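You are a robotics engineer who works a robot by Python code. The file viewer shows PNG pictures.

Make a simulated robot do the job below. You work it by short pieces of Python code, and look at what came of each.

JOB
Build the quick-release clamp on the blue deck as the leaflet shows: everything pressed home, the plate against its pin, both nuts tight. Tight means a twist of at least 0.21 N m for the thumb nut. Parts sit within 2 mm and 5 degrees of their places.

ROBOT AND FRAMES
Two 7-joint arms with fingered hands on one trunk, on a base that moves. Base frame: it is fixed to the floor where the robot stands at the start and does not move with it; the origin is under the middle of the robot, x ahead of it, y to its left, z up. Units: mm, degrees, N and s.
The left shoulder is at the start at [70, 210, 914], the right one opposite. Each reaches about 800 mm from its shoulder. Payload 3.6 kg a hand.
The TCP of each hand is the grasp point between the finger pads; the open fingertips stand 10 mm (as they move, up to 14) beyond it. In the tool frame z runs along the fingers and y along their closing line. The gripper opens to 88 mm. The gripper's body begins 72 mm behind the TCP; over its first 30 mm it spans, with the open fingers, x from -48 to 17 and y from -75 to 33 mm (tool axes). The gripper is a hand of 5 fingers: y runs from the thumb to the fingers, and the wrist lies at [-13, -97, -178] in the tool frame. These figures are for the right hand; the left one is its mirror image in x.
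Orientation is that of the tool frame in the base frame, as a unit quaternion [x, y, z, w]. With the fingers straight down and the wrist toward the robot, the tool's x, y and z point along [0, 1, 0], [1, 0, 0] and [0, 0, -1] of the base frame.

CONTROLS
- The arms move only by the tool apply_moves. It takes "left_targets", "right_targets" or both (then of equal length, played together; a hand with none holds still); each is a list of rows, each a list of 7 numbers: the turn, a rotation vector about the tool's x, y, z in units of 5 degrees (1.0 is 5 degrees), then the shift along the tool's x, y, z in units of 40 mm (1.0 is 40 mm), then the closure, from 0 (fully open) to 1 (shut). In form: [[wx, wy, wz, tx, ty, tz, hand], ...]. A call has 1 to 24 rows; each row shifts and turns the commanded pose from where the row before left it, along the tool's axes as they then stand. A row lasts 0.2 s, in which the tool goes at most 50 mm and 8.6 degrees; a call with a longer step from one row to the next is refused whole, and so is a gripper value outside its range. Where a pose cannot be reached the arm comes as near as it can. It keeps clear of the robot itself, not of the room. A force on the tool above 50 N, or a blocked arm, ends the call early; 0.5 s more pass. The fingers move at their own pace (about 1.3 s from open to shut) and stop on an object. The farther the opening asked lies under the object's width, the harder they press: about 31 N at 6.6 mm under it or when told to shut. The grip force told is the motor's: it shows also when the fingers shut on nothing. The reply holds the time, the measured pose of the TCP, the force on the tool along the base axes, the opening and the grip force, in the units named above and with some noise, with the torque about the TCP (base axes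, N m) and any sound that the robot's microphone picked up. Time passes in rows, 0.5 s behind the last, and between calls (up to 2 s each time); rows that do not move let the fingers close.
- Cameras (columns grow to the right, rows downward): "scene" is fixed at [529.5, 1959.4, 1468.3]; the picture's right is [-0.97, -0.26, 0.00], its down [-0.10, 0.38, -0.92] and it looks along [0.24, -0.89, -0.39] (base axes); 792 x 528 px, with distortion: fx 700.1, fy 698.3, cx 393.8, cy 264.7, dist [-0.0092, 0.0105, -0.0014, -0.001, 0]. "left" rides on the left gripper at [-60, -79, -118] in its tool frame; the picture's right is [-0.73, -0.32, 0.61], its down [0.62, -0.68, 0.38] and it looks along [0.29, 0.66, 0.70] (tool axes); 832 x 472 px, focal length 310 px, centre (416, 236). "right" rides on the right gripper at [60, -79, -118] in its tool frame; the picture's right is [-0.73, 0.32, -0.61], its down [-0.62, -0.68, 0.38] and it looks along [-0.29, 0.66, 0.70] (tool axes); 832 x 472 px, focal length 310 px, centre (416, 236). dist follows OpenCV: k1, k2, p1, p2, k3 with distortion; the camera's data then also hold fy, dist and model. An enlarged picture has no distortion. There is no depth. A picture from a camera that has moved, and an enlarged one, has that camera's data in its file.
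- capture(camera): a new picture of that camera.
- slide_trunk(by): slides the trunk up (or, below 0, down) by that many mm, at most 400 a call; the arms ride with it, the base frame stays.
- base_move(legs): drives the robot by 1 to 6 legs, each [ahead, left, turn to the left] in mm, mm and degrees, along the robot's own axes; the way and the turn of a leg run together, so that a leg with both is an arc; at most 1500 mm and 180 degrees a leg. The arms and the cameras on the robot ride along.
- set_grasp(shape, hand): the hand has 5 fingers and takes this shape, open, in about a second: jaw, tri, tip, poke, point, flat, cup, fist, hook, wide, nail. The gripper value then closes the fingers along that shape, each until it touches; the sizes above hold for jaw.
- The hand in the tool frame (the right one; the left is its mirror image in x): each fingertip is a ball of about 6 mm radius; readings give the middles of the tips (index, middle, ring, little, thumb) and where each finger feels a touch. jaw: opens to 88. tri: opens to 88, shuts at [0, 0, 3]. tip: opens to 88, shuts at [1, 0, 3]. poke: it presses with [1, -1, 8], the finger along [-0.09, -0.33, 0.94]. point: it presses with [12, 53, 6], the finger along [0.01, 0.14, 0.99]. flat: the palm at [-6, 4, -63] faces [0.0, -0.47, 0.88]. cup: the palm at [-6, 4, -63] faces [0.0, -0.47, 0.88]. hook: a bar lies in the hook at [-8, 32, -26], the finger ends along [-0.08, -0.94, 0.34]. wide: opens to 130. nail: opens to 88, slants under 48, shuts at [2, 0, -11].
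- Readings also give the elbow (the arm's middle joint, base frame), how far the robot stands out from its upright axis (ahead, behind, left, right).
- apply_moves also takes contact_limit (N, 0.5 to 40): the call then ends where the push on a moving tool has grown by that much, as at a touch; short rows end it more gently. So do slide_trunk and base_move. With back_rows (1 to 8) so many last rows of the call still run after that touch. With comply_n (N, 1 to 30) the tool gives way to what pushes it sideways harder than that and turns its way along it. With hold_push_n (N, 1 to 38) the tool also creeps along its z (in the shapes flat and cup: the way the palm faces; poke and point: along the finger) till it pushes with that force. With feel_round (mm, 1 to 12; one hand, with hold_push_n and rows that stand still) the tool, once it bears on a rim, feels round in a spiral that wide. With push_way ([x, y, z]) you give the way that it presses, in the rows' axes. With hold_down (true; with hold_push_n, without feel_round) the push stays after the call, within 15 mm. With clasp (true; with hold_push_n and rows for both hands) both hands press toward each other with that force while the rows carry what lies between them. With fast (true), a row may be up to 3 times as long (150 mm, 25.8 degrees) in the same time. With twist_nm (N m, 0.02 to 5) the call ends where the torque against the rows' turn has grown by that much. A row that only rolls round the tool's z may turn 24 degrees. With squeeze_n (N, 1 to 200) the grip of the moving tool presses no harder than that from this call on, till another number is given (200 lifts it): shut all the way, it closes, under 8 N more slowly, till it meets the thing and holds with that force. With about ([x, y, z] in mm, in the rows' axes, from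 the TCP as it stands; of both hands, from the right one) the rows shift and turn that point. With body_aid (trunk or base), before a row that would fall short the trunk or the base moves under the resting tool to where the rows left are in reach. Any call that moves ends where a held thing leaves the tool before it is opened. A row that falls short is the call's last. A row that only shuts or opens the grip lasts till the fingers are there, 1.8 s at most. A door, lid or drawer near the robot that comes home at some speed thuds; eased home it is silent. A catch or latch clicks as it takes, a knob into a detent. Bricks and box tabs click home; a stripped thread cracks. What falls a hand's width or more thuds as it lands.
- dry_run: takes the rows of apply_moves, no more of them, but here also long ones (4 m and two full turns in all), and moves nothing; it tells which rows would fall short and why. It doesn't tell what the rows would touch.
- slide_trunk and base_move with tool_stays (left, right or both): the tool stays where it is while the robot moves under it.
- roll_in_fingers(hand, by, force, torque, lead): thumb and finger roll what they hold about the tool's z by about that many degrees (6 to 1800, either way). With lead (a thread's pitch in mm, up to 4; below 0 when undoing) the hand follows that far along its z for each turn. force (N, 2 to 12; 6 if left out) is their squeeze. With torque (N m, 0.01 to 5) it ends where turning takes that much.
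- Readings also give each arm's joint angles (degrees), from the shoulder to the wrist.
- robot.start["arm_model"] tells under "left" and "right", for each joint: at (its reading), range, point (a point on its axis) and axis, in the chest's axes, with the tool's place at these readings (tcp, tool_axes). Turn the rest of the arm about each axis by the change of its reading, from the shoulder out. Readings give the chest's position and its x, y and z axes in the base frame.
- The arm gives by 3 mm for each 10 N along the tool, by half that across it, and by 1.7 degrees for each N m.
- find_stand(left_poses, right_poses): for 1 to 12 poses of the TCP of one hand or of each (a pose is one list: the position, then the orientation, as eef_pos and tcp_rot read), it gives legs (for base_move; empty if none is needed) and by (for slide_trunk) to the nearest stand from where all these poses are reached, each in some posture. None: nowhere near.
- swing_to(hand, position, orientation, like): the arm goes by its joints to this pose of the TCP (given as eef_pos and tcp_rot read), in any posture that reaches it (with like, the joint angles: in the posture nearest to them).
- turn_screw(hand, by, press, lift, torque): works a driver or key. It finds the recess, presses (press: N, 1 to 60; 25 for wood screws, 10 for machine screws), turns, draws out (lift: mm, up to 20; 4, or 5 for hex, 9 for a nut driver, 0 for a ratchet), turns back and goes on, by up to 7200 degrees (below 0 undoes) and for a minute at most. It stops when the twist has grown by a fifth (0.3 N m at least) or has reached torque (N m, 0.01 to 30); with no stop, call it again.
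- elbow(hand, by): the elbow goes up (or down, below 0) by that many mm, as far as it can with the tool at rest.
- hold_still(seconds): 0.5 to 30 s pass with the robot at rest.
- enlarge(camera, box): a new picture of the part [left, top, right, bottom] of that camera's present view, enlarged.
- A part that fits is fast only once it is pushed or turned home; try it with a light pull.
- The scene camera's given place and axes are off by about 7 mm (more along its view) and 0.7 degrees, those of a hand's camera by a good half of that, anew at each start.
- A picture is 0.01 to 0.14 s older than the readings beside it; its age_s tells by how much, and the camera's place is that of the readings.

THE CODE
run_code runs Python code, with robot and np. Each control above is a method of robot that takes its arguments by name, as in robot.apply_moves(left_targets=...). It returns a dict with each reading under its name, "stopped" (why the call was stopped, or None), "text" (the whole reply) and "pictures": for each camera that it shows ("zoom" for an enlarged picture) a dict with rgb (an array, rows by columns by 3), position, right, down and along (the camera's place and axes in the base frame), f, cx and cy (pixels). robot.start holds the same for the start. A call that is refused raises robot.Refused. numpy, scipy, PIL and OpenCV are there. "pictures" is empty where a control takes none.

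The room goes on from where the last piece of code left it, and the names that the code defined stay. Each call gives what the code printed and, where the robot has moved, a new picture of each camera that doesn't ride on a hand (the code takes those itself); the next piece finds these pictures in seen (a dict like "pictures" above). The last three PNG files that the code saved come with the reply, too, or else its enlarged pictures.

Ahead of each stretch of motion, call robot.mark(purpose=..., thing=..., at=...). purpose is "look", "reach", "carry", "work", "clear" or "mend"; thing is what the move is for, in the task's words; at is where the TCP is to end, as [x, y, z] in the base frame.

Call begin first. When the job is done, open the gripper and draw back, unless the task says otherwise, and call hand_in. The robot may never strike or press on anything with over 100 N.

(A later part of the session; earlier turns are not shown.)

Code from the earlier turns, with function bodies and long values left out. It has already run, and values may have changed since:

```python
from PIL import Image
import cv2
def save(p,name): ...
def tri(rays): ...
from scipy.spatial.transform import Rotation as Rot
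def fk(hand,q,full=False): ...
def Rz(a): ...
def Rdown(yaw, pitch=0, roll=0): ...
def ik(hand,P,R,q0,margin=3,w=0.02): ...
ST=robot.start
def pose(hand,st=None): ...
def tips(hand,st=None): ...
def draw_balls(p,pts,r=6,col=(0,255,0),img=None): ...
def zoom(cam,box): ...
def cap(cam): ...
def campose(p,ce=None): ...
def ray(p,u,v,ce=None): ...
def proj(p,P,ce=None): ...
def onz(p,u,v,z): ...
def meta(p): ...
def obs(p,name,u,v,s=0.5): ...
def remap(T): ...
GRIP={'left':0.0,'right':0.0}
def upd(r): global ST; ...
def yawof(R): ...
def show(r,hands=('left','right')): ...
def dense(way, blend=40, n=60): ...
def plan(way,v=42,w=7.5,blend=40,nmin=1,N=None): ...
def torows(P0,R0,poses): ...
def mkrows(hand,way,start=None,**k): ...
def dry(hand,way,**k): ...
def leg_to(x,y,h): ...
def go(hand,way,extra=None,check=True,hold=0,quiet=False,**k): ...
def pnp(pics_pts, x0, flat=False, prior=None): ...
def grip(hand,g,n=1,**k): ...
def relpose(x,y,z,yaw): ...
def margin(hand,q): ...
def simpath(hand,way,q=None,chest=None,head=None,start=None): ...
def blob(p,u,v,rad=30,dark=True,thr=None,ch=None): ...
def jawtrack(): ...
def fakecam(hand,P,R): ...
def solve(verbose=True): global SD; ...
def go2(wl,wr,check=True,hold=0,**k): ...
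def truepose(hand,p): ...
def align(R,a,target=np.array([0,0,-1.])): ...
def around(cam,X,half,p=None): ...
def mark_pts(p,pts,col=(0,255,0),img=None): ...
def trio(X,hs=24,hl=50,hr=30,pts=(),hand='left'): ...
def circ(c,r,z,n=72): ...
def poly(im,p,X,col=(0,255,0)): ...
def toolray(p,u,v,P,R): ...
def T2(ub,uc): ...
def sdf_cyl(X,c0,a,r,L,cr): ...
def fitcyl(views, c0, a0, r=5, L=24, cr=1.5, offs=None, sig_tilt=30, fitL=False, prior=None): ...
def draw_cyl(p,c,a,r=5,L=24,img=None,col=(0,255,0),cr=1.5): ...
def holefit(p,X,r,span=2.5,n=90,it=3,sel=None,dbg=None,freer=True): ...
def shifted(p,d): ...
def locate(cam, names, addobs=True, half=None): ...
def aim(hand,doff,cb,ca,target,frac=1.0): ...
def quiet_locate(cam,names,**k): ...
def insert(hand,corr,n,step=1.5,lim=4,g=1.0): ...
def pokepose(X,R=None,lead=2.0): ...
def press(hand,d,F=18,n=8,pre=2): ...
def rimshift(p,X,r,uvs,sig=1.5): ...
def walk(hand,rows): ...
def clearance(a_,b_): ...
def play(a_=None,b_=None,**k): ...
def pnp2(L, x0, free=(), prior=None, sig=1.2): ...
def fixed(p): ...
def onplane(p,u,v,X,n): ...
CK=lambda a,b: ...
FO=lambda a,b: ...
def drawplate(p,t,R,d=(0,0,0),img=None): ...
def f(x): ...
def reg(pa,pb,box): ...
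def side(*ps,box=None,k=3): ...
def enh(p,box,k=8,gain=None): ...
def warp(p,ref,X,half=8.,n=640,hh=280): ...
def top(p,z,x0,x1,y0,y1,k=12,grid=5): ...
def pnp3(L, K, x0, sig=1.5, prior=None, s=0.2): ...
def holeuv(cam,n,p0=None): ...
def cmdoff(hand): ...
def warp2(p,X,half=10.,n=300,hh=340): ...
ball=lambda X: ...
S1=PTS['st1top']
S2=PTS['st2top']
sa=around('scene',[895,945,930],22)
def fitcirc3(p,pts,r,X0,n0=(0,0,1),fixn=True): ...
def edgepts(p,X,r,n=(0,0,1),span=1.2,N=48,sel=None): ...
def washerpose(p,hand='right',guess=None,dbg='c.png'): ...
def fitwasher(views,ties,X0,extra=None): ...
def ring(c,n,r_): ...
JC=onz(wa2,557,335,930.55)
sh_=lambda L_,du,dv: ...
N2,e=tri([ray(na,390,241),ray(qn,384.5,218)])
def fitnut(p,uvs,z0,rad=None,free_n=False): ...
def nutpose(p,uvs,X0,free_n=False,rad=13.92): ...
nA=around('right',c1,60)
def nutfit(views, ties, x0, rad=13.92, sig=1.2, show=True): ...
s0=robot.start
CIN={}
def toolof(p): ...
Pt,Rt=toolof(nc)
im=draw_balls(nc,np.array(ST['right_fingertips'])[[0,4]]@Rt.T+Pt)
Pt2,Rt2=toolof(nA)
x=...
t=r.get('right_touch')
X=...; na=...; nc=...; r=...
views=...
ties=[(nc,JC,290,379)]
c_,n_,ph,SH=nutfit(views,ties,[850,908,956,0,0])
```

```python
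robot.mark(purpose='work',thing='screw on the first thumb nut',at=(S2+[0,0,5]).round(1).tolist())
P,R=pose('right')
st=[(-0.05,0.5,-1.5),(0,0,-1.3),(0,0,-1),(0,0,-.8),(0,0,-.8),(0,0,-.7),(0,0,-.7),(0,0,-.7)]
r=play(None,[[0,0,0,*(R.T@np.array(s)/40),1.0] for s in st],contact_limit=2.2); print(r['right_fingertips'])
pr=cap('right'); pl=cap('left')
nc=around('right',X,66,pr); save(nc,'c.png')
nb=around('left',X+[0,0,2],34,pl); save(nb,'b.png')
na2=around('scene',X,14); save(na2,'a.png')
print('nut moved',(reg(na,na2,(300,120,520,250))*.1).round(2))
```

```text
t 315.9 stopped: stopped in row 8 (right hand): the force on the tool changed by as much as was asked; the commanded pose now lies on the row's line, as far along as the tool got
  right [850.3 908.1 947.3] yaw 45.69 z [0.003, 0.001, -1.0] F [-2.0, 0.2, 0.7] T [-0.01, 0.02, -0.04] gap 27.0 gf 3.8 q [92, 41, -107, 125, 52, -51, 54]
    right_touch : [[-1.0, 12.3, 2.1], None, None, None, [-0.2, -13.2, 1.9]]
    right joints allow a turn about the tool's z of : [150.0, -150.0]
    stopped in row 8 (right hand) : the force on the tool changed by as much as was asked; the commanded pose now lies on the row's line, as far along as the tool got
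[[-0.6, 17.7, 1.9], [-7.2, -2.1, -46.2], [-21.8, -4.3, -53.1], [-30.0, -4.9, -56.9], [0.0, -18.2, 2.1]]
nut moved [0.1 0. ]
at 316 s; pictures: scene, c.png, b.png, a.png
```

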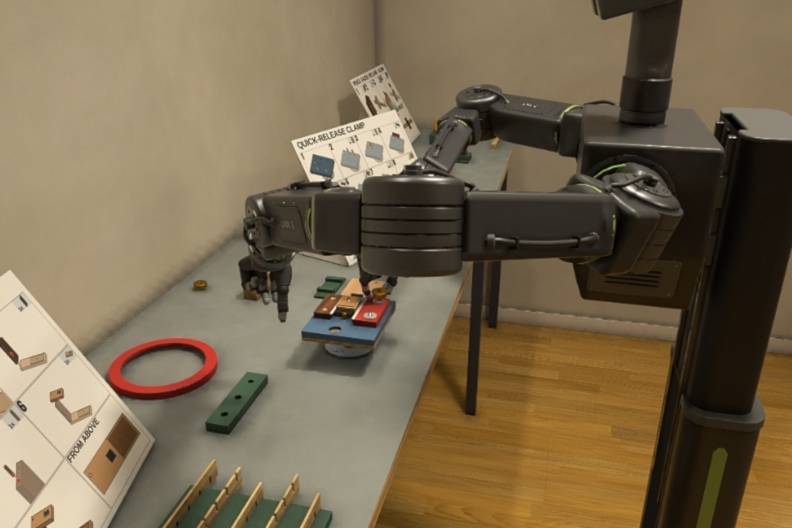

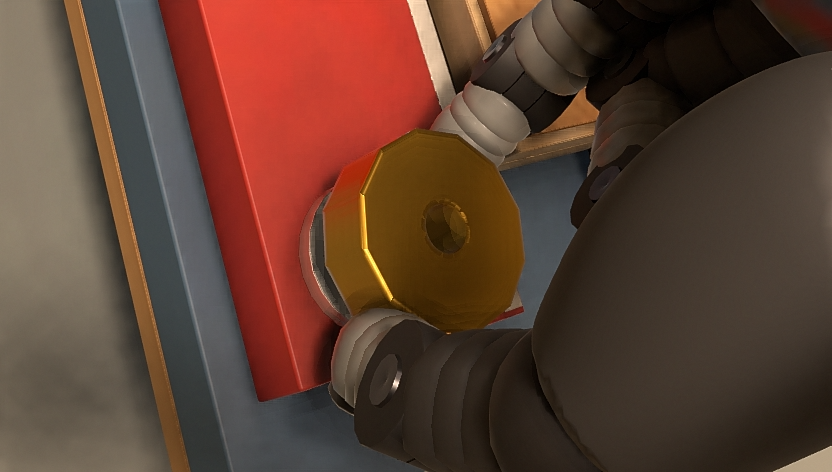

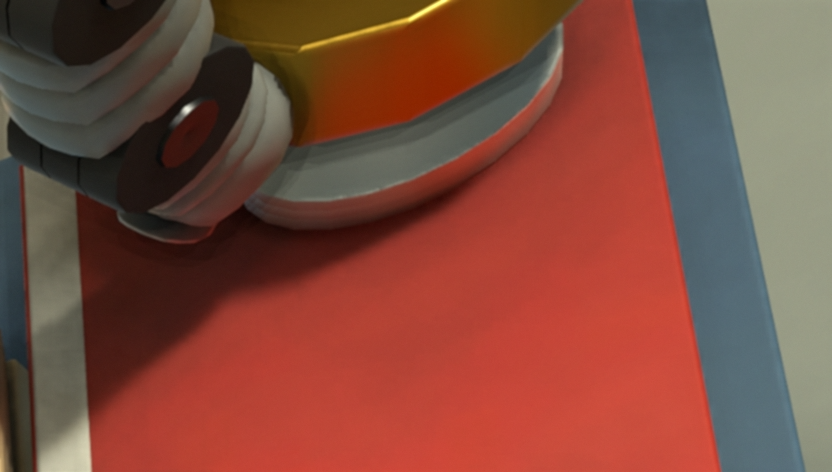

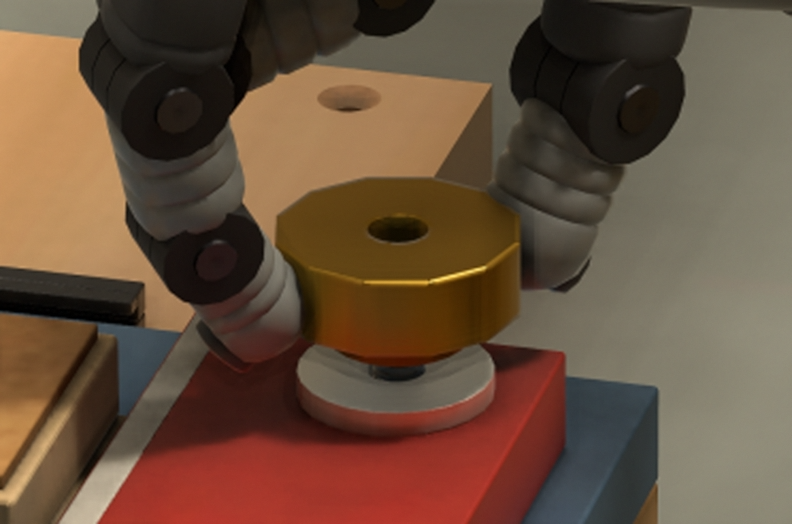

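```python
r=upd(robot.roll_in_fingers(hand='right',by=360,force=5,torque=0.15,lead=1.0)); show(r,('right',)); print(r['right_fingertips'])
nc=around('right',X,66); save(nc,'c.png')
na3=around('scene',X,14); save(na3,'a.png')
```

```text
t 336.4 stopped: None
  right [850.6 908.4 945.2] yaw 45.69 z [0.003, 0.003, -1.0] F [-0.5, 1.1, -0.1] T [-0.01, -0.01, 0.0] gap 27.0 gf 0.0 q [92, 41, -107, 125, 52, -51, 54]
    fingers rolled : 360.0
    strokes : 10
[[7.2, 20.8, 3.0], [-6.8, -2.3, -40.4], [-21.4, -4.6, -46.7], [-30.0, -6.2, -53.3], [-9.5, -19.8, 2.9]]
at 336 s; pictures: scene, c.png, a.png
```

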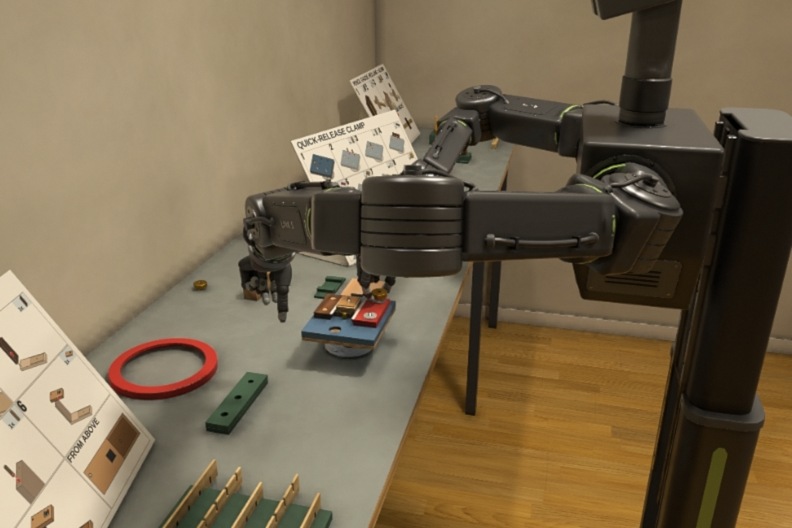

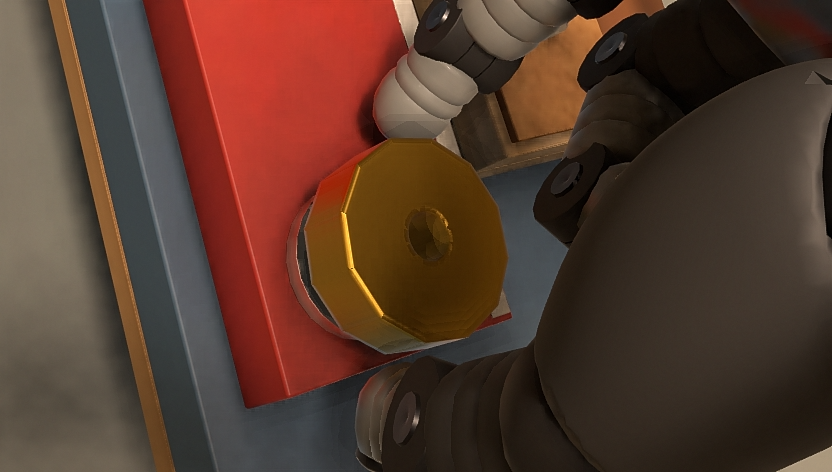

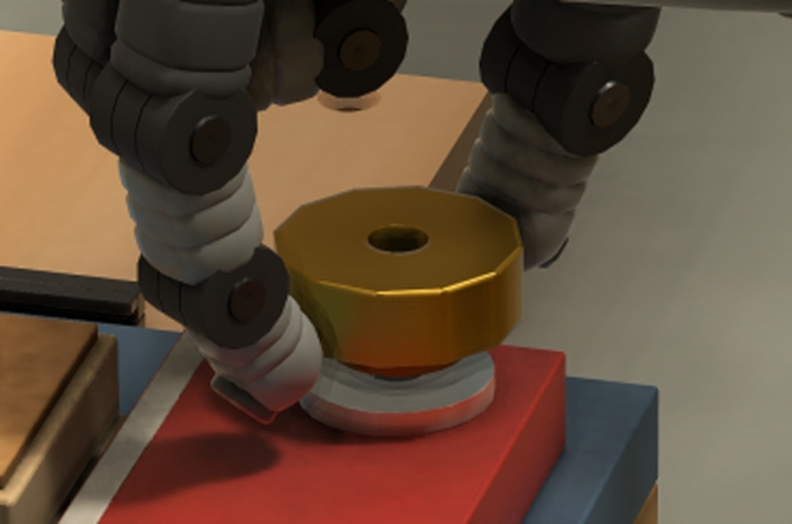

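```python
T=tips('right')[[0,4]]; print(T)
im=draw_balls(na3,T); Image.fromarray(im).save('a.png')
Pt,Rt=toolof(nc); print(Pt); Image.fromarray(draw_balls(nc,np.array(ST['right_fingertips'])[[0,4]]@Rt.T+Pt)).save('c.png')
o_,d_=ray(na3,398,238); print(o_+d_*(S2[1]-o_[1])/d_[1])
pl=cap('left'); nb=around('left',X+[0,8,0],34,pl); dL=locate('left',['bh'],addobs=False); Image.fromarray(draw_balls(shifted(nb,dL),T)).save('b.png')
```

```text
[[860.  928.3 942.3]
 [843.6 887.6 942.2]]
[849.5 906.9 943.9]
[849.8 907.9 949.6]
   bh [1.06, -0.5] r 10.29 q 1.00
  offset [-0.98, 0.25, -0.36] cost 0.3
at 336 s; pictures: a.png, c.png, b.png
```

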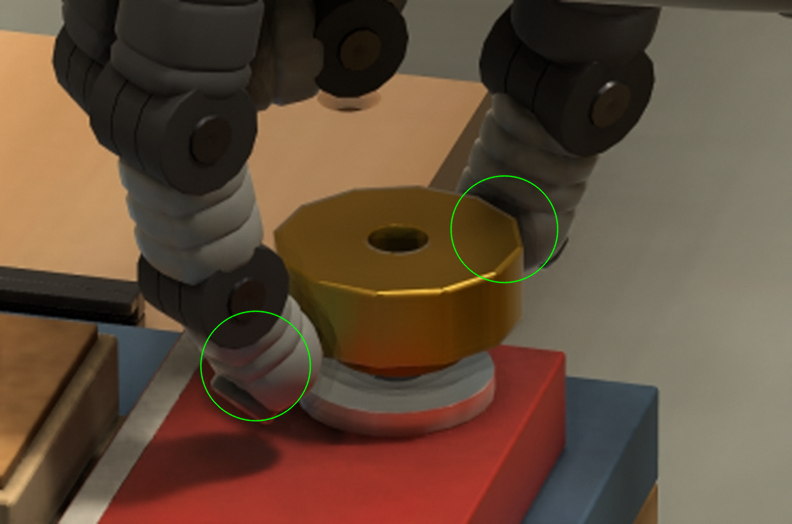

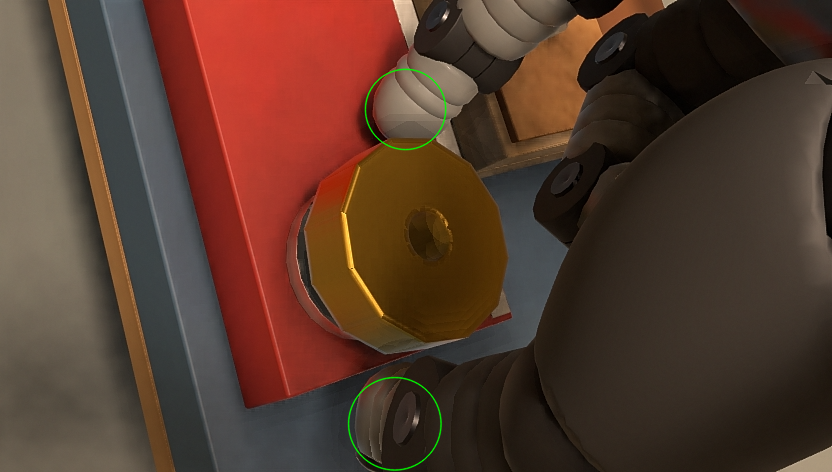

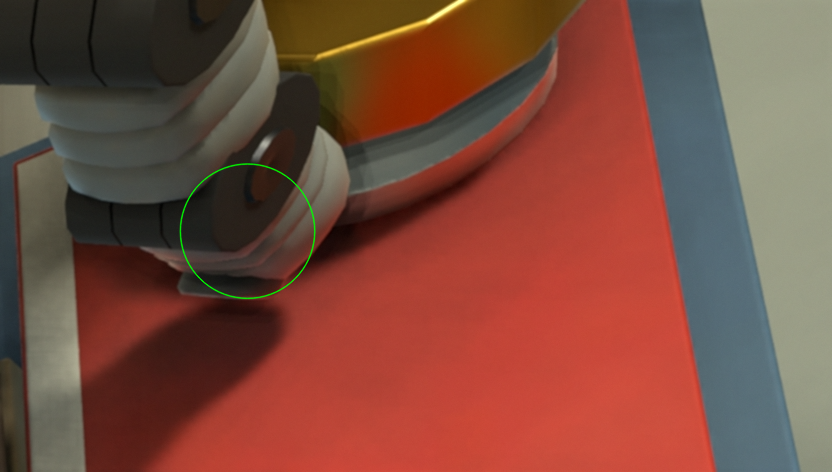

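```python
r=upd(robot.roll_in_fingers(hand='right',by=1080,force=5,torque=0.15,lead=0.4)); show(r,('right',)); print(r['right_fingertips'])
nc=around('right',X,66); save(nc,'c.png')
na3=around('scene',X,14); save(na3,'a.png')
```

```text
t 398.4 stopped: the twist at the wrist rose to the torque asked for
  right [848.8 905.3 945.2] yaw 46.06 z [0.007, 0.006, -1.0] F [0.2, -0.5, 0.4] T [-0.02, 0.0, 0.0] gap 44.5 gf 0.0 q [90, 42, -105, 125, 51, -51, 54]
    fingers rolled : 908.0
    strokes : 25
[[-0.1, 28.5, 4.3], [-7.7, -3.2, -39.8], [-21.2, -6.6, -46.1], [-31.1, -7.4, -52.2], [0.1, -29.5, 1.9]]
at 398 s; pictures: scene, c.png, a.png
```

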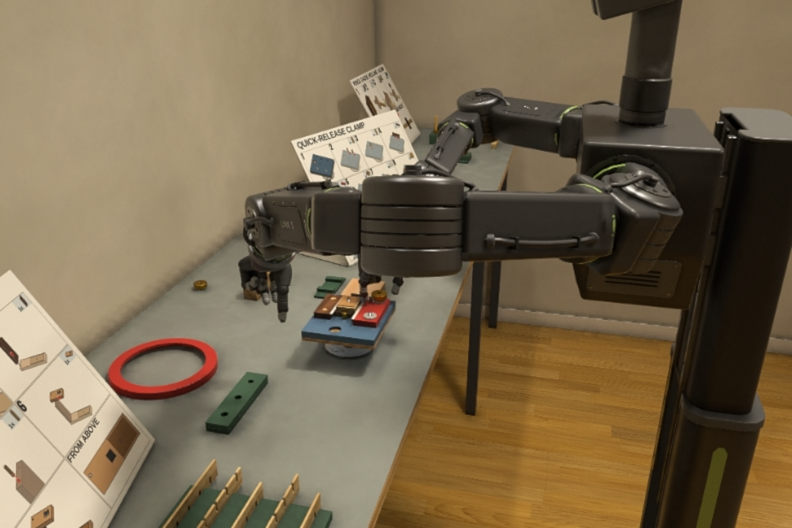

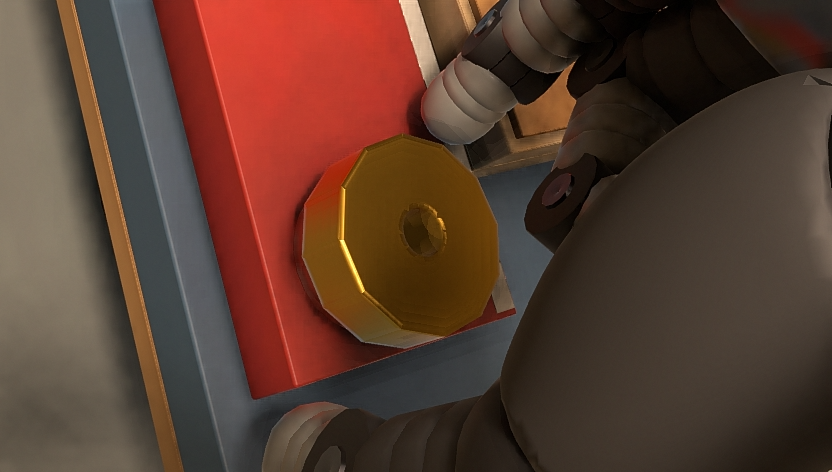

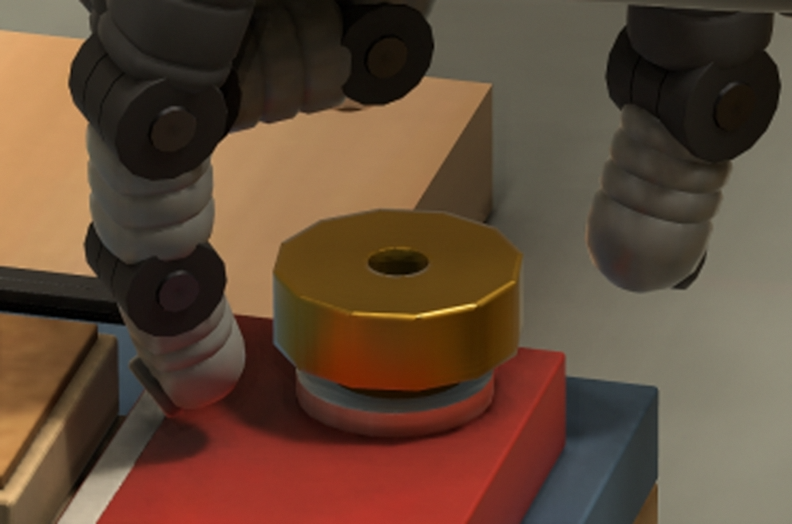

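```python
def nutphase(p,z0,S):
    # vertex phase from the bright/dark edge of the top face, by matching the outline
    im=cv2.GaussianBlur(p['rgb'].astype(np.float32),(0,0),1.0); best=[]
    return None
ph0=nutfit([(na3,[(398,260.5,'c'),(352,314,0),(418,317,0),(479,306,0),(517,283,0),(522,253,0),(497,227,0),(445,211,0),(381,209,0),(321,220,0),(281,242,0),(274,272,0),(299,297,0)])],[],[849.8,907.9,947,0,0],show=False)[2]
r=upd(robot.roll_in_fingers(hand='right',by=150,force=8,torque=0.32,lead=0.4)); show(r,('right',)); print(r['right_fingertips'])
nc=around('right',X,66); save(nc,'c.png')
na4=around('scene',X,14); save(na4,'a.png')
```

```text
top [849.45, 908.9, 947.14] phase 25.2 tilt [-0.1, -0.1] sd [1.54, 5.07, 2.56, 0.27, 0.33, 0.34] {} cost 3.0
t 450.0 stopped: it turns too hard, or the strokes slip, at about 0.25 N m
  right [840.2 917.  943.8] yaw 66.68 z [-0.003, 0.005, -1.0] F [0.1, -0.1, 0.2] T [-0.01, 0.0, 0.05] gap 45.2 gf 0.0 q [90, 42, -105, 120, 69, -41, 22]
    fingers rolled : 69.0
    strokes : 2
[[-0.1, 28.5, 4.3], [-6.9, -3.3, -40.0], [-21.6, -5.9, -46.7], [-31.1, -7.4, -52.2], [-0.5, -28.6, 3.3]]
at 450 s; pictures: scene, c.png, a.png
```

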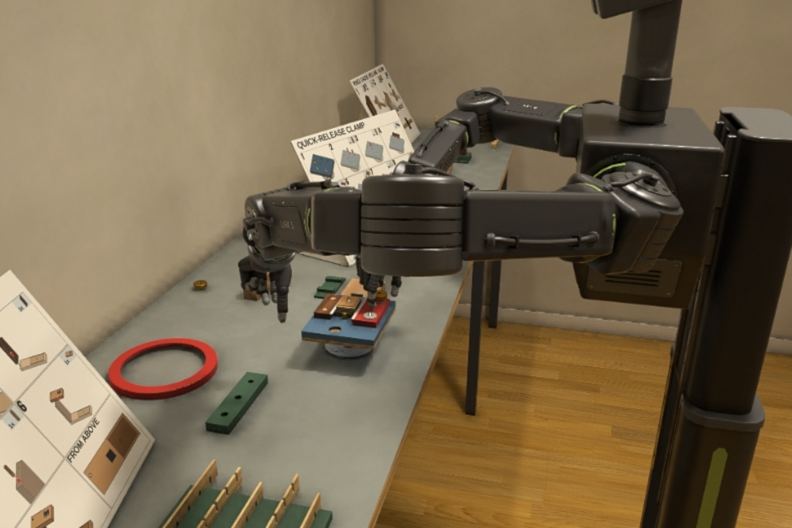

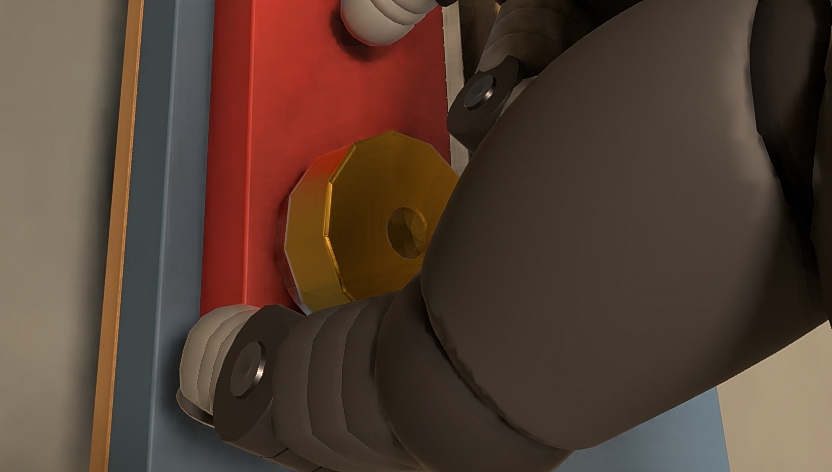

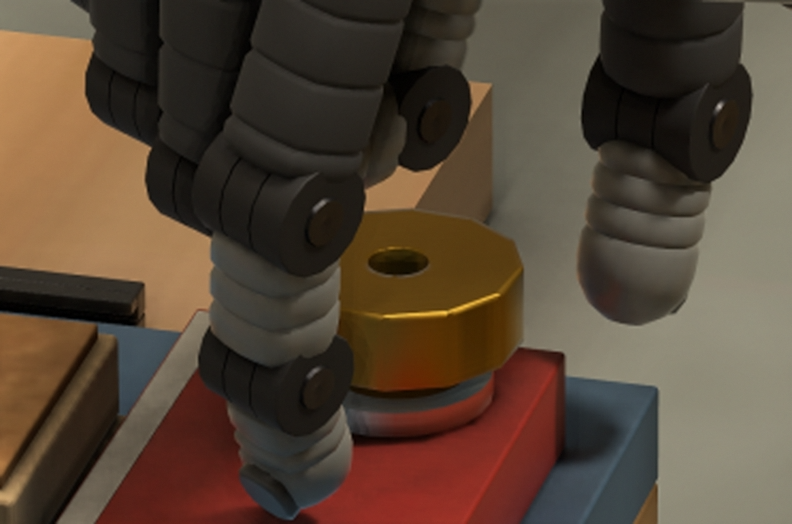

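```python
print(r['text'][-400:])
ph1=nutfit([(na4,[(398,260.5,'c'),(388,318,0),(453,314,0),(503,295,0),(523,268,0),(514,238,0),(473,216,0),(411,209,0)])],[],[849.8,907.9,947,0,0],show=False)[2]
print(ph0,ph1)
sp=around('scene',[895,945,930],22); save(sp,'a.png'); print('plate shift',(reg(sa,sp,(380,130,430,185))*.148).round(2),'pin',(reg(sa,sp,(320,300,390,340))*.148).round(2),'fence',(reg(sa,sp,(170,300,220,340))*.148).round(2),'jaw',(reg(sa,sp,(425,370,480,410))*.148).round(2))
print(cmdoff('right'))
```

```text
4, 21.8]
right_elbow: [737.8, 547.1, 1189.5]
trunk travel left (down, up): [-733.0, 207.0]
robot x, y, heading: [408.7, 930.2, 1.9]
stands out: [599.0, 267.0, 507.0, 462.0]
chest position: [412.9, 931.5, 1198.1]
chest axes: [[0.9995, 0.0314, -0.0031], [-0.0314, 0.9995, -0.0003], [0.003, 0.0004, 1.0]]
fingers rolled: 69.0
strokes: 2
stopped: it turns too hard, or the strokes slip, at about 0.25 N m
top [850.16, 906.3, 945.88] phase 11.3 tilt [-0.4, -0.7] sd [3.59, 12.09, 6.09, 0.34, 0.55, 0.84] {} cost 3.9
25.236695500394013 11.329917340049581
plate shift [-0.7 -0. ] pin [ 0. -0.] fence [ 0. -0.] jaw [-0.3  0.1]
[-1.6  0.4 -0.6]
at 450 s; pictures: scene, a.png
```

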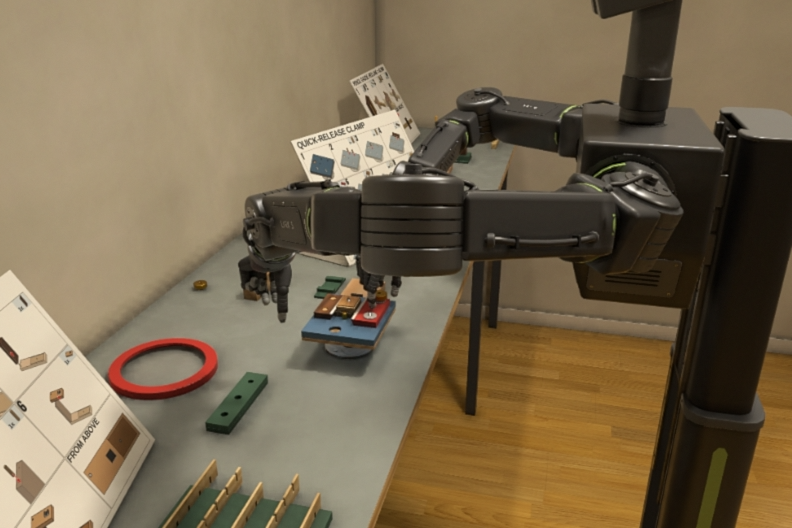

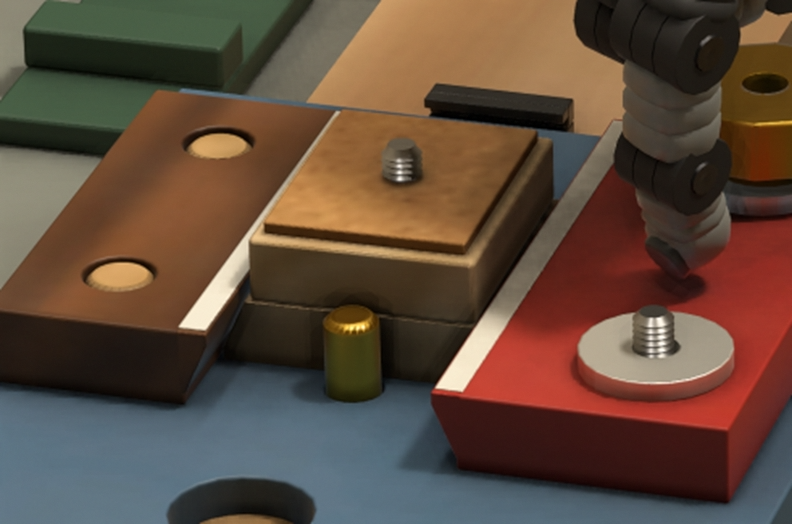

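```python
nw=around('scene',N2+[10,0,0],30); save(nw,'a.png')
print([onz(nw,*uv,851.5).round(1).tolist() for uv in [(100,400)]])
for yaw in (15,45):
  for bx in (125,150):
    c=np.array(ST['chest position'])+Rz(1.9)@[bx,0,0]
    print(yaw,bx); simpath('right',[((840+bx,917,985),Rdown(60)),((1150,840,960),Rdown(yaw+10)),(N2+[0,0,40],Rdown(yaw)),(N2,Rdown(yaw))],chest=c)
qq=lambda P,R:[*map(float,P),*Rot.from_matrix(R).as_quat().tolist()]
print(robot.find_stand(right_poses=[qq(N2+[0,0,-1],Rdown(15)),qq(N2+[0,0,60],Rdown(15))])['text'])
```

```text
[[1319.1, 861.1, 851.5]]
15 125
[965 917 985] yaw 60 [95, 43, -102, 124, 69, -47, 31] err 0.0 0.0 min margin 20
[1150  840  960] yaw 25 [91, 37, -102, 90, 67, -48, 41] err 0.0 0.0 min margin 33
[1268.2  798.3  904. ] yaw 15 [80, 19, -95, 43, 80, -41, 16] err 0.0 0.0 min margin 40
[1268.2  798.3  864. ] yaw 15 [76, 16, -94, 35, 81, -38, 12] err 0.0 0.0 min margin 33
15 150
[990 917 985] yaw 60 [95, 43, -102, 124, 69, -47, 31] err 0.0 0.0 min margin 20
[1150  840  960] yaw 25 [91, 41, -102, 98, 63, -49, 46] err 0.0 0.0 min margin 32
[1268.2  798.3  904. ] yaw 15 [82, 26, -99, 57, 74, -41, 28] err 0.0 0.0 min margin 40
[1268.2  798.3  864. ] yaw 15 [78, 23, -99, 52, 73, -37, 26] err 0.0 0.0 min margin 44
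45 125
[965 917 985] yaw 60 [95, 43, -102, 124, 69, -47, 31] err 0.0 0.0 min margin 20
[1150  840  960] yaw 55 [84, 38, -91, 80, 95, -48, -14] err 0.0 0.0 min margin 33
[1268.2  798.3  904. ] yaw 45 [78, 8, -79, 11, 107, -52, -52] err 3.0 1.0 min margin 9
[1268.2  798.3  864. ] yaw 45 [74, 8, -79, 11, 108, -47, -54] err 7.6 2.5 min margin 9
45 150
[990 917 985] yaw 60 [95, 43, -102, 124, 69, -47, 31] err 0.0 0.0 min margin 20
[1150  840  960] yaw 55 [85, 41, -94, 88, 92, -46, -9] err 0.0 0.0 min margin 35
[1268.2  798.3  904. ] yaw 45 [77, 22, -86, 39, 103, -48, -34] err 0.0 0.0 min margin 33
[1268.2  798.3  864. ] yaw 45 [73, 17, -84, 31, 105, -46, -42] err 0.0 0.0 min margin 29
legs: [[225.0, 0.0, 0.0]]
by: -100.0
at 450 s; pictures: scene, a.png
```

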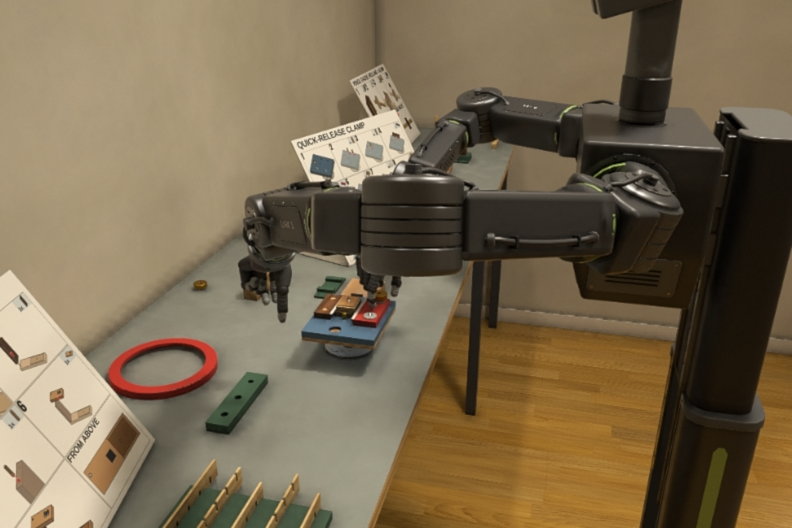

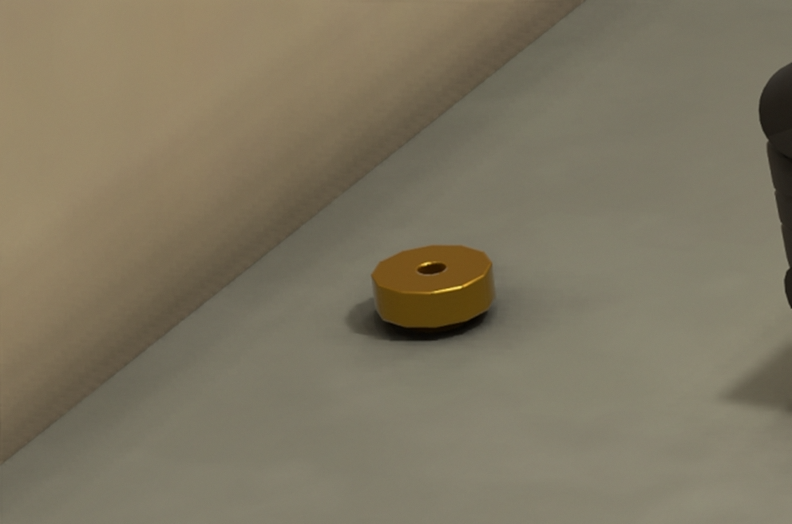

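```python
GRIP['right']=0.49
P,R=pose('right')
robot.mark(purpose='reach',thing='second thumb nut',at=(N2-[0,0,1.5]).round(1).tolist())
r=go('right',[(P+[-1,0,28],R,0.49),((900,885,985),Rdown(48),0.5)],v=26,blend=14)
r=upd(robot.base_move(legs=[[150,0,0]])); show(r); print(r['robot x, y, heading'],r['stands out'])
RN=Rdown(15)
way=[((1170,830,965),Rdown(25),0.52),(N2+[-8,0,62],RN,0.54),(N2+[-3,0,24],RN,0.54)]
if not r['stopped']:
    print(dry('right',way,v=30,blend=25)['text'][:300])
    r=go('right',way,v=30,blend=[30,15]); print(r['right_fingertips'])
    pr=cap('right'); save(pr,'b.png')
    nc=around('right',N2,60,pr); Image.fromarray(mark_pts(nc,[N2])).save('c.png')
    na=around('scene',N2+[10,0,25],30); save(na,'a.png')
```

```text
t 451.6 stopped: None
  right [898.6 884.9 985.4] yaw 47.95 z [-0.001, -0.002, -1.0] F [0.4, -0.7, -0.1] T [-0.01, -0.01, -0.02] gap 44.2 gf 0.0 q [94, 44, -102, 116, 68, -48, 35]
    right joints allow a turn about the tool's z of : [140.0, -110.0]
t 453.6 stopped: None
  left [1101.5 1111.  1001.3] yaw -50.01 z [0.005, -0.007, -1.0] F [-0.4, 0.5, -0.2] T [0.03, 0.01, -0.02] gap 48.0 gf 0.0 q [109, 50, -119, 102, 104, -36, -8]
  right [1049.8  889.9  984. ] yaw 48.06 z [-0.001, -0.004, -1.0] F [-0.4, 0.0, 0.2] T [0.01, 0.01, 0.0] gap 44.2 gf 0.0 q [94, 44, -102, 116, 68, -48, 35]
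[558.4, 934.1, 1.9] [600.0, 267.0, 506.0, 470.0]
every row is in reach
right fingertips at the last pose, as now bent (base frame): [[1291.0, 806.0, 884.0], [1262.0, 791.0, 928.0], [1263.0, 777.0, 935.0], [1265.0, 767.0, 940.0], [1236.0, 791.0, 885.0]]
t 456.4 stopped: None
  right [1263.6  797.3  889.2] yaw 15.11 z [0.0, 0.0, -1.0] F [0.2, -0.5, 0.2] T [0.0, 0.0, 0.01] gap 39.3 gf 0.1 q [82, 27, -100, 59, 72, -40, 30]
    right joints allow a turn about the tool's z of : [70.0, -40.0]
[[-0.1, 25.7, 3.8], [-6.9, -3.3, -40.0], [-21.6, -5.9, -46.7], [-31.1, -7.4, -52.2], [-0.7, -26.3, 3.7]]
at 456 s; pictures: scene, b.png, c.png, a.png
```

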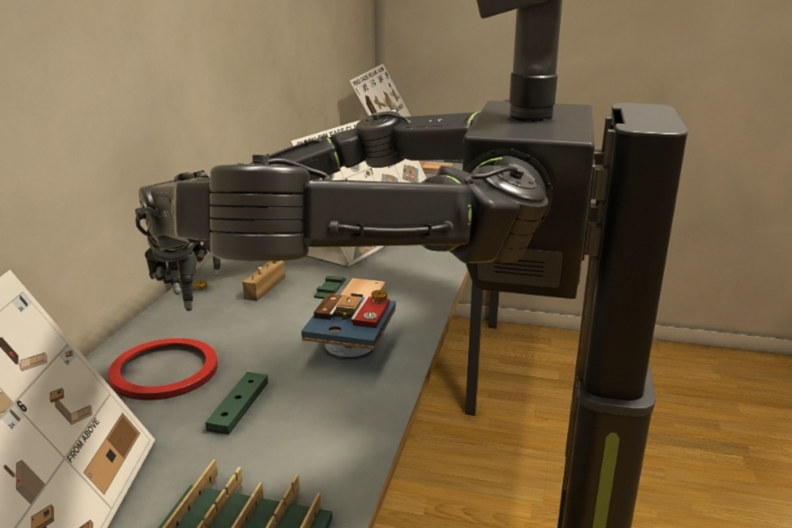

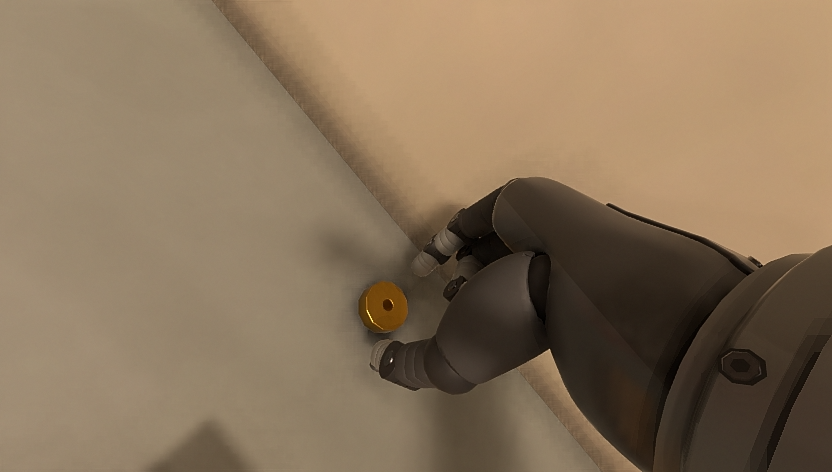

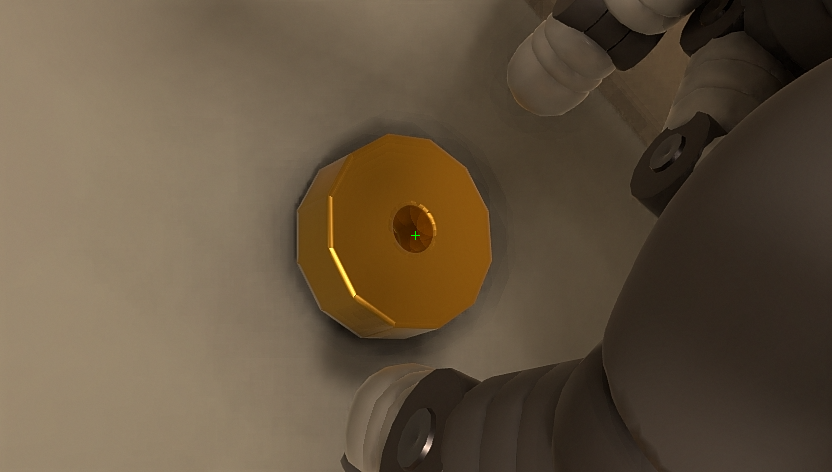

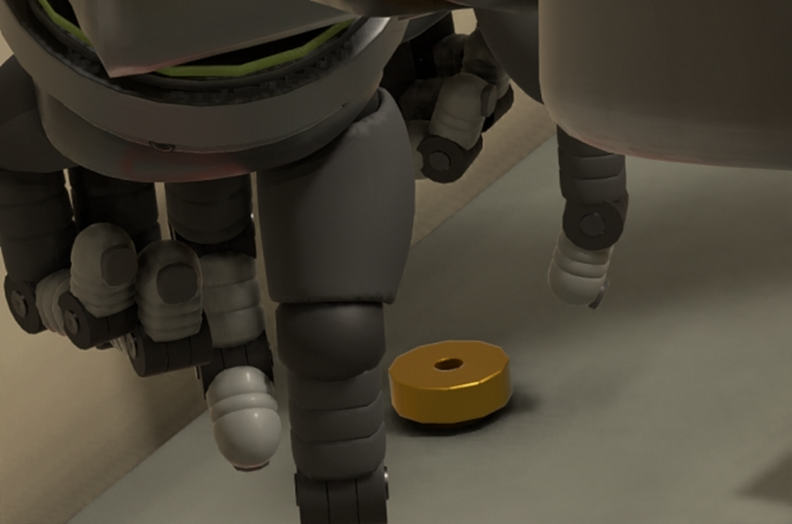

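```python
c_,n_,ph,SH=nutfit([(nc,[(414,228,'c'),(389,134,0),(430,139,0),(466,168,0),(489,211,0),(492,260,0),(474,304,0),(439,329,0),(395,323,0),(354,295,0),(330,247,0),(329,196,0),(352,154,0),(298,207,-9),(297,262,-9),(321,308,-9),(362,337,-9)])],[],[*N2,0,0],sig=.001)
Pt,Rt=toolof(nc); loc=Rt.T@(c_-Pt); print('tool',loc.round(2),'yaw',yawof(Rt))
d=Rt@(loc-np.array([0.2,1.3,-2.2])); print(d)
if np.linalg.norm(d[:2])<9 and -30<d[2]<-22:
    P,R=pose('right'); RN=Rz(((ph+15-yawof(Rt)+15)%30)-15)@R
    r=go('right',[(P+[d[0],d[1],d[2]*.55],RN,0.56),(P+d,RN,0.58)],v=8,blend=4,check=False,contact_limit=5)
    nc=around('right',N2,60); Pt,Rt=toolof(nc)
    Image.fromarray(draw_balls(nc,np.array(ST['right_fingertips'])[[0,4]]@Rt.T+Pt)).save('b.png')
```

```text
top [1269.01, 799.02, 863.54] phase 29.3 tilt [-0.3, 0.1] sd [0.38, 0.16, 0.6, 0.28, 0.58, 0.6] {'right': [0.0, -0.0, 0.0]} cost 10.3
tool [-1.6  7.5 24.8] yaw 15.220750975628857
[  6.5  -0.1 -27. ]
t 458.6 stopped: None
  right [1270.   798.4  861.1] yaw 14.13 z [-0.002, 0.001, -1.0] F [-0.8, -0.2, -0.5] T [-0.02, 0.02, -0.01] gap 37.4 gf 0.1 q [78, 23, -100, 52, 73, -38, 28]
    right joints allow a turn about the tool's z of : [60.0, -10.0]
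at 459 s; pictures: scene, c.png, b.png
```

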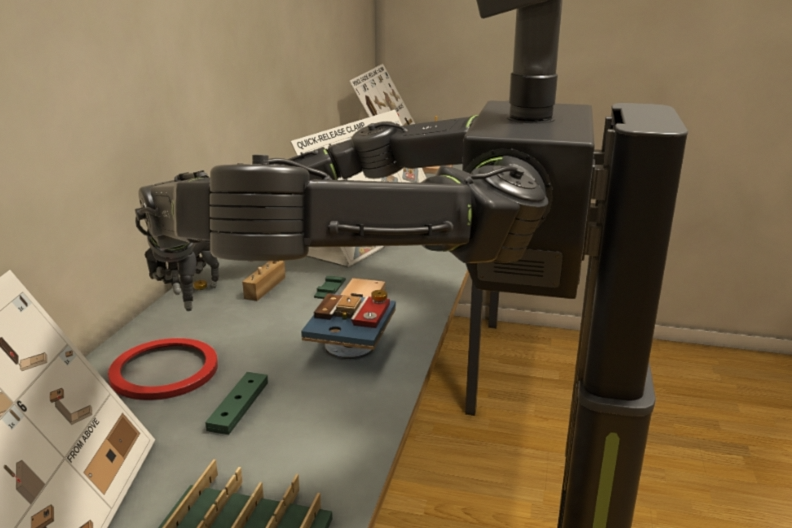

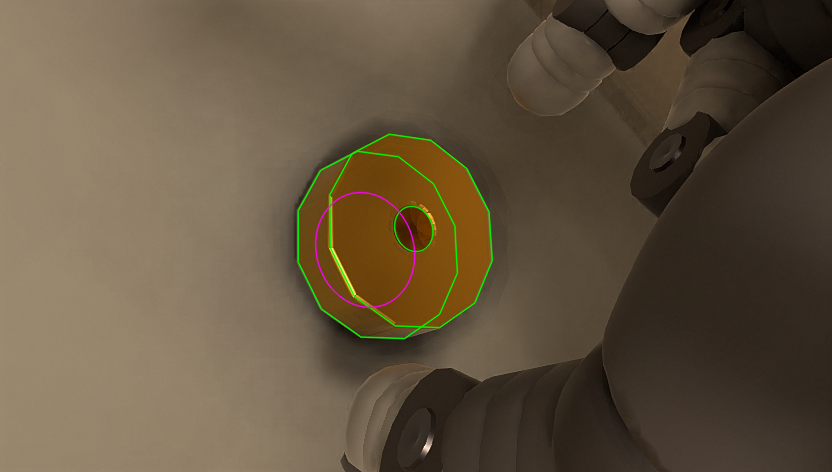

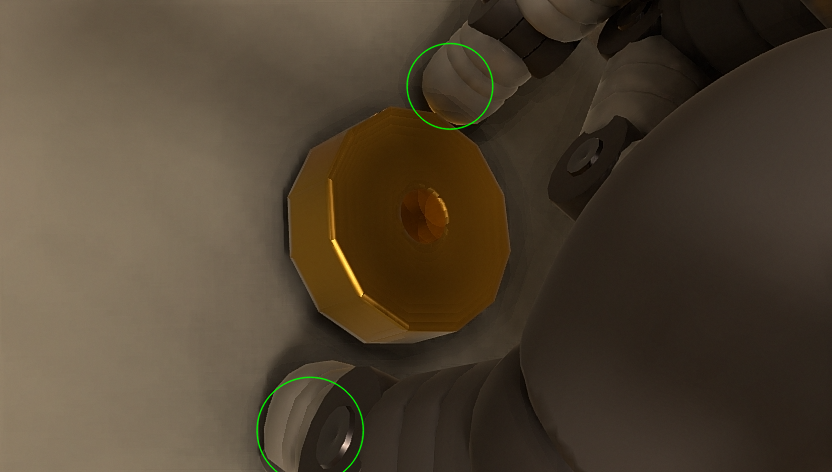

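```python
c_,n_,ph,SH=nutfit([(nc,[(424,214,'c'),(389,107,0),(474,141,0),(503,191,0),(510,247,0),(494,301,0),(456,332,0),(408,328,0),(362,296,0),(332,239,0),(328,178,0),(348,129,0),(288,197,-9),(291,256,-9),(318,310,-9),(364,343,-9)])],[],[*N2,0,0],sig=.001)
Pt,Rt=toolof(nc); loc=Rt.T@(c_-Pt); print('tool',loc.round(2),'yaw',yawof(Rt),ST['right_fingertips'])
na=around('scene',N2,14); Image.fromarray(draw_balls(na,tips('right')[[0,4]])).save('a.png')
```

```text
top [1270.23, 799.43, 864.88] phase 0.4 tilt [0.2, 0.2] sd [0.37, 0.18, 0.52, 0.31, 0.55, 0.54] {'right': [0.0, -0.0, -0.0]} cost 11.4
tool [ 0.7  0.9 -3.3] yaw 14.141517282255297 [[0.4, 24.9, 4.1], [-6.9, -3.3, -40.0], [-21.6, -5.9, -46.7], [-31.1, -7.4, -52.2], [0.0, -25.7, 3.9]]
at 459 s; pictures: c.png, a.png
```

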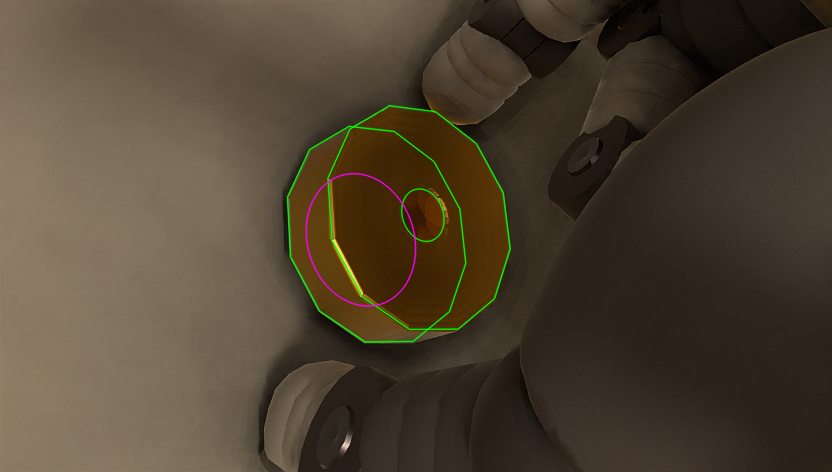

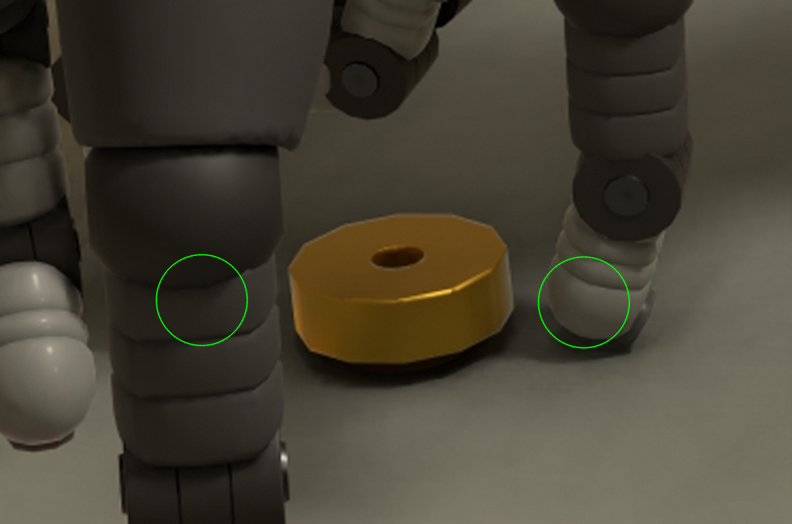

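```python
r=play(None,[[0,0,-1.0/5,0.4/40,-0.4/40,-1.7/40,0.62],[0,0,0,0,0,0,1.0]],squeeze_n=4); print(r['right_fingertips'])
t=r.get('right_touch')
if t and sum(x is not None for x in t)>=2:
    robot.mark(purpose='carry',thing='second thumb nut',at=(S1+[0,0,12]).round(1).tolist())
    P,R=pose('right'); RS=Rdown(46)
    rows=[[0,0,0,0,0,-s/40,1.0] for s in (3,8)]; P1=P+[0,0,11]
    way=[(P1+[-10,2,60],R),((1150,870,975),Rdown(30)),((1040,955,985),RS)]
    rows+=mkrows('right',way,start=(P1,R),v=34,blend=[25,40])
    print(robot.dry_run(right_targets=rows)['text'][:40])
    r=play(None,rows); print(r['right_fingertips'])
    nc=around('right',pose('right')[0],60); save(nc,'c.png')
```

```text
t 459.9 stopped: None
  right [1269.6  798.4  862.1] yaw 15.11 z [-0.004, -0.002, -1.0] F [0.5, 0.2, 0.0] T [-0.02, 0.01, 0.02] gap 24.0 gf 4.0 q [78, 24, -99, 52, 74, -38, 26]
    right_touch : [[0.8, 13.5, 2.3], None, None, None, [-0.6, -15.6, 2.2]]
    right joints allow a turn about the tool's z of : [60.0, -10.0]
[[-0.4, 17.8, 3.6], [-7.6, -3.0, -42.1], [-21.5, -6.2, -49.3], [-30.6, -6.4, -53.9], [-0.1, -19.2, 1.8]]
every row is in reach
right fingertips a
t 464.1 stopped: None
  right [1038.7  954.4  985.6] yaw 45.95 z [0.002, -0.001, -1.0] F [-0.6, 0.0, -0.3] T [-0.02, 0.01, 0.02] gap 21.2 gf 3.1 q [94, 33, -100, 114, 62, -53, 48]
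    right_touch : [[1.1, 12.4, 4.1], None, None, None, [0.1, -14.8, 2.8]]
    right joints allow a turn about the tool's z of : [130.0, -110.0]
[[-0.7, 16.9, 3.5], [-7.1, -3.4, -45.8], [-20.9, -4.6, -51.6], [-31.2, -5.9, -55.7], [0.2, -19.8, 2.4]]
at 464 s; pictures: scene, c.png
```

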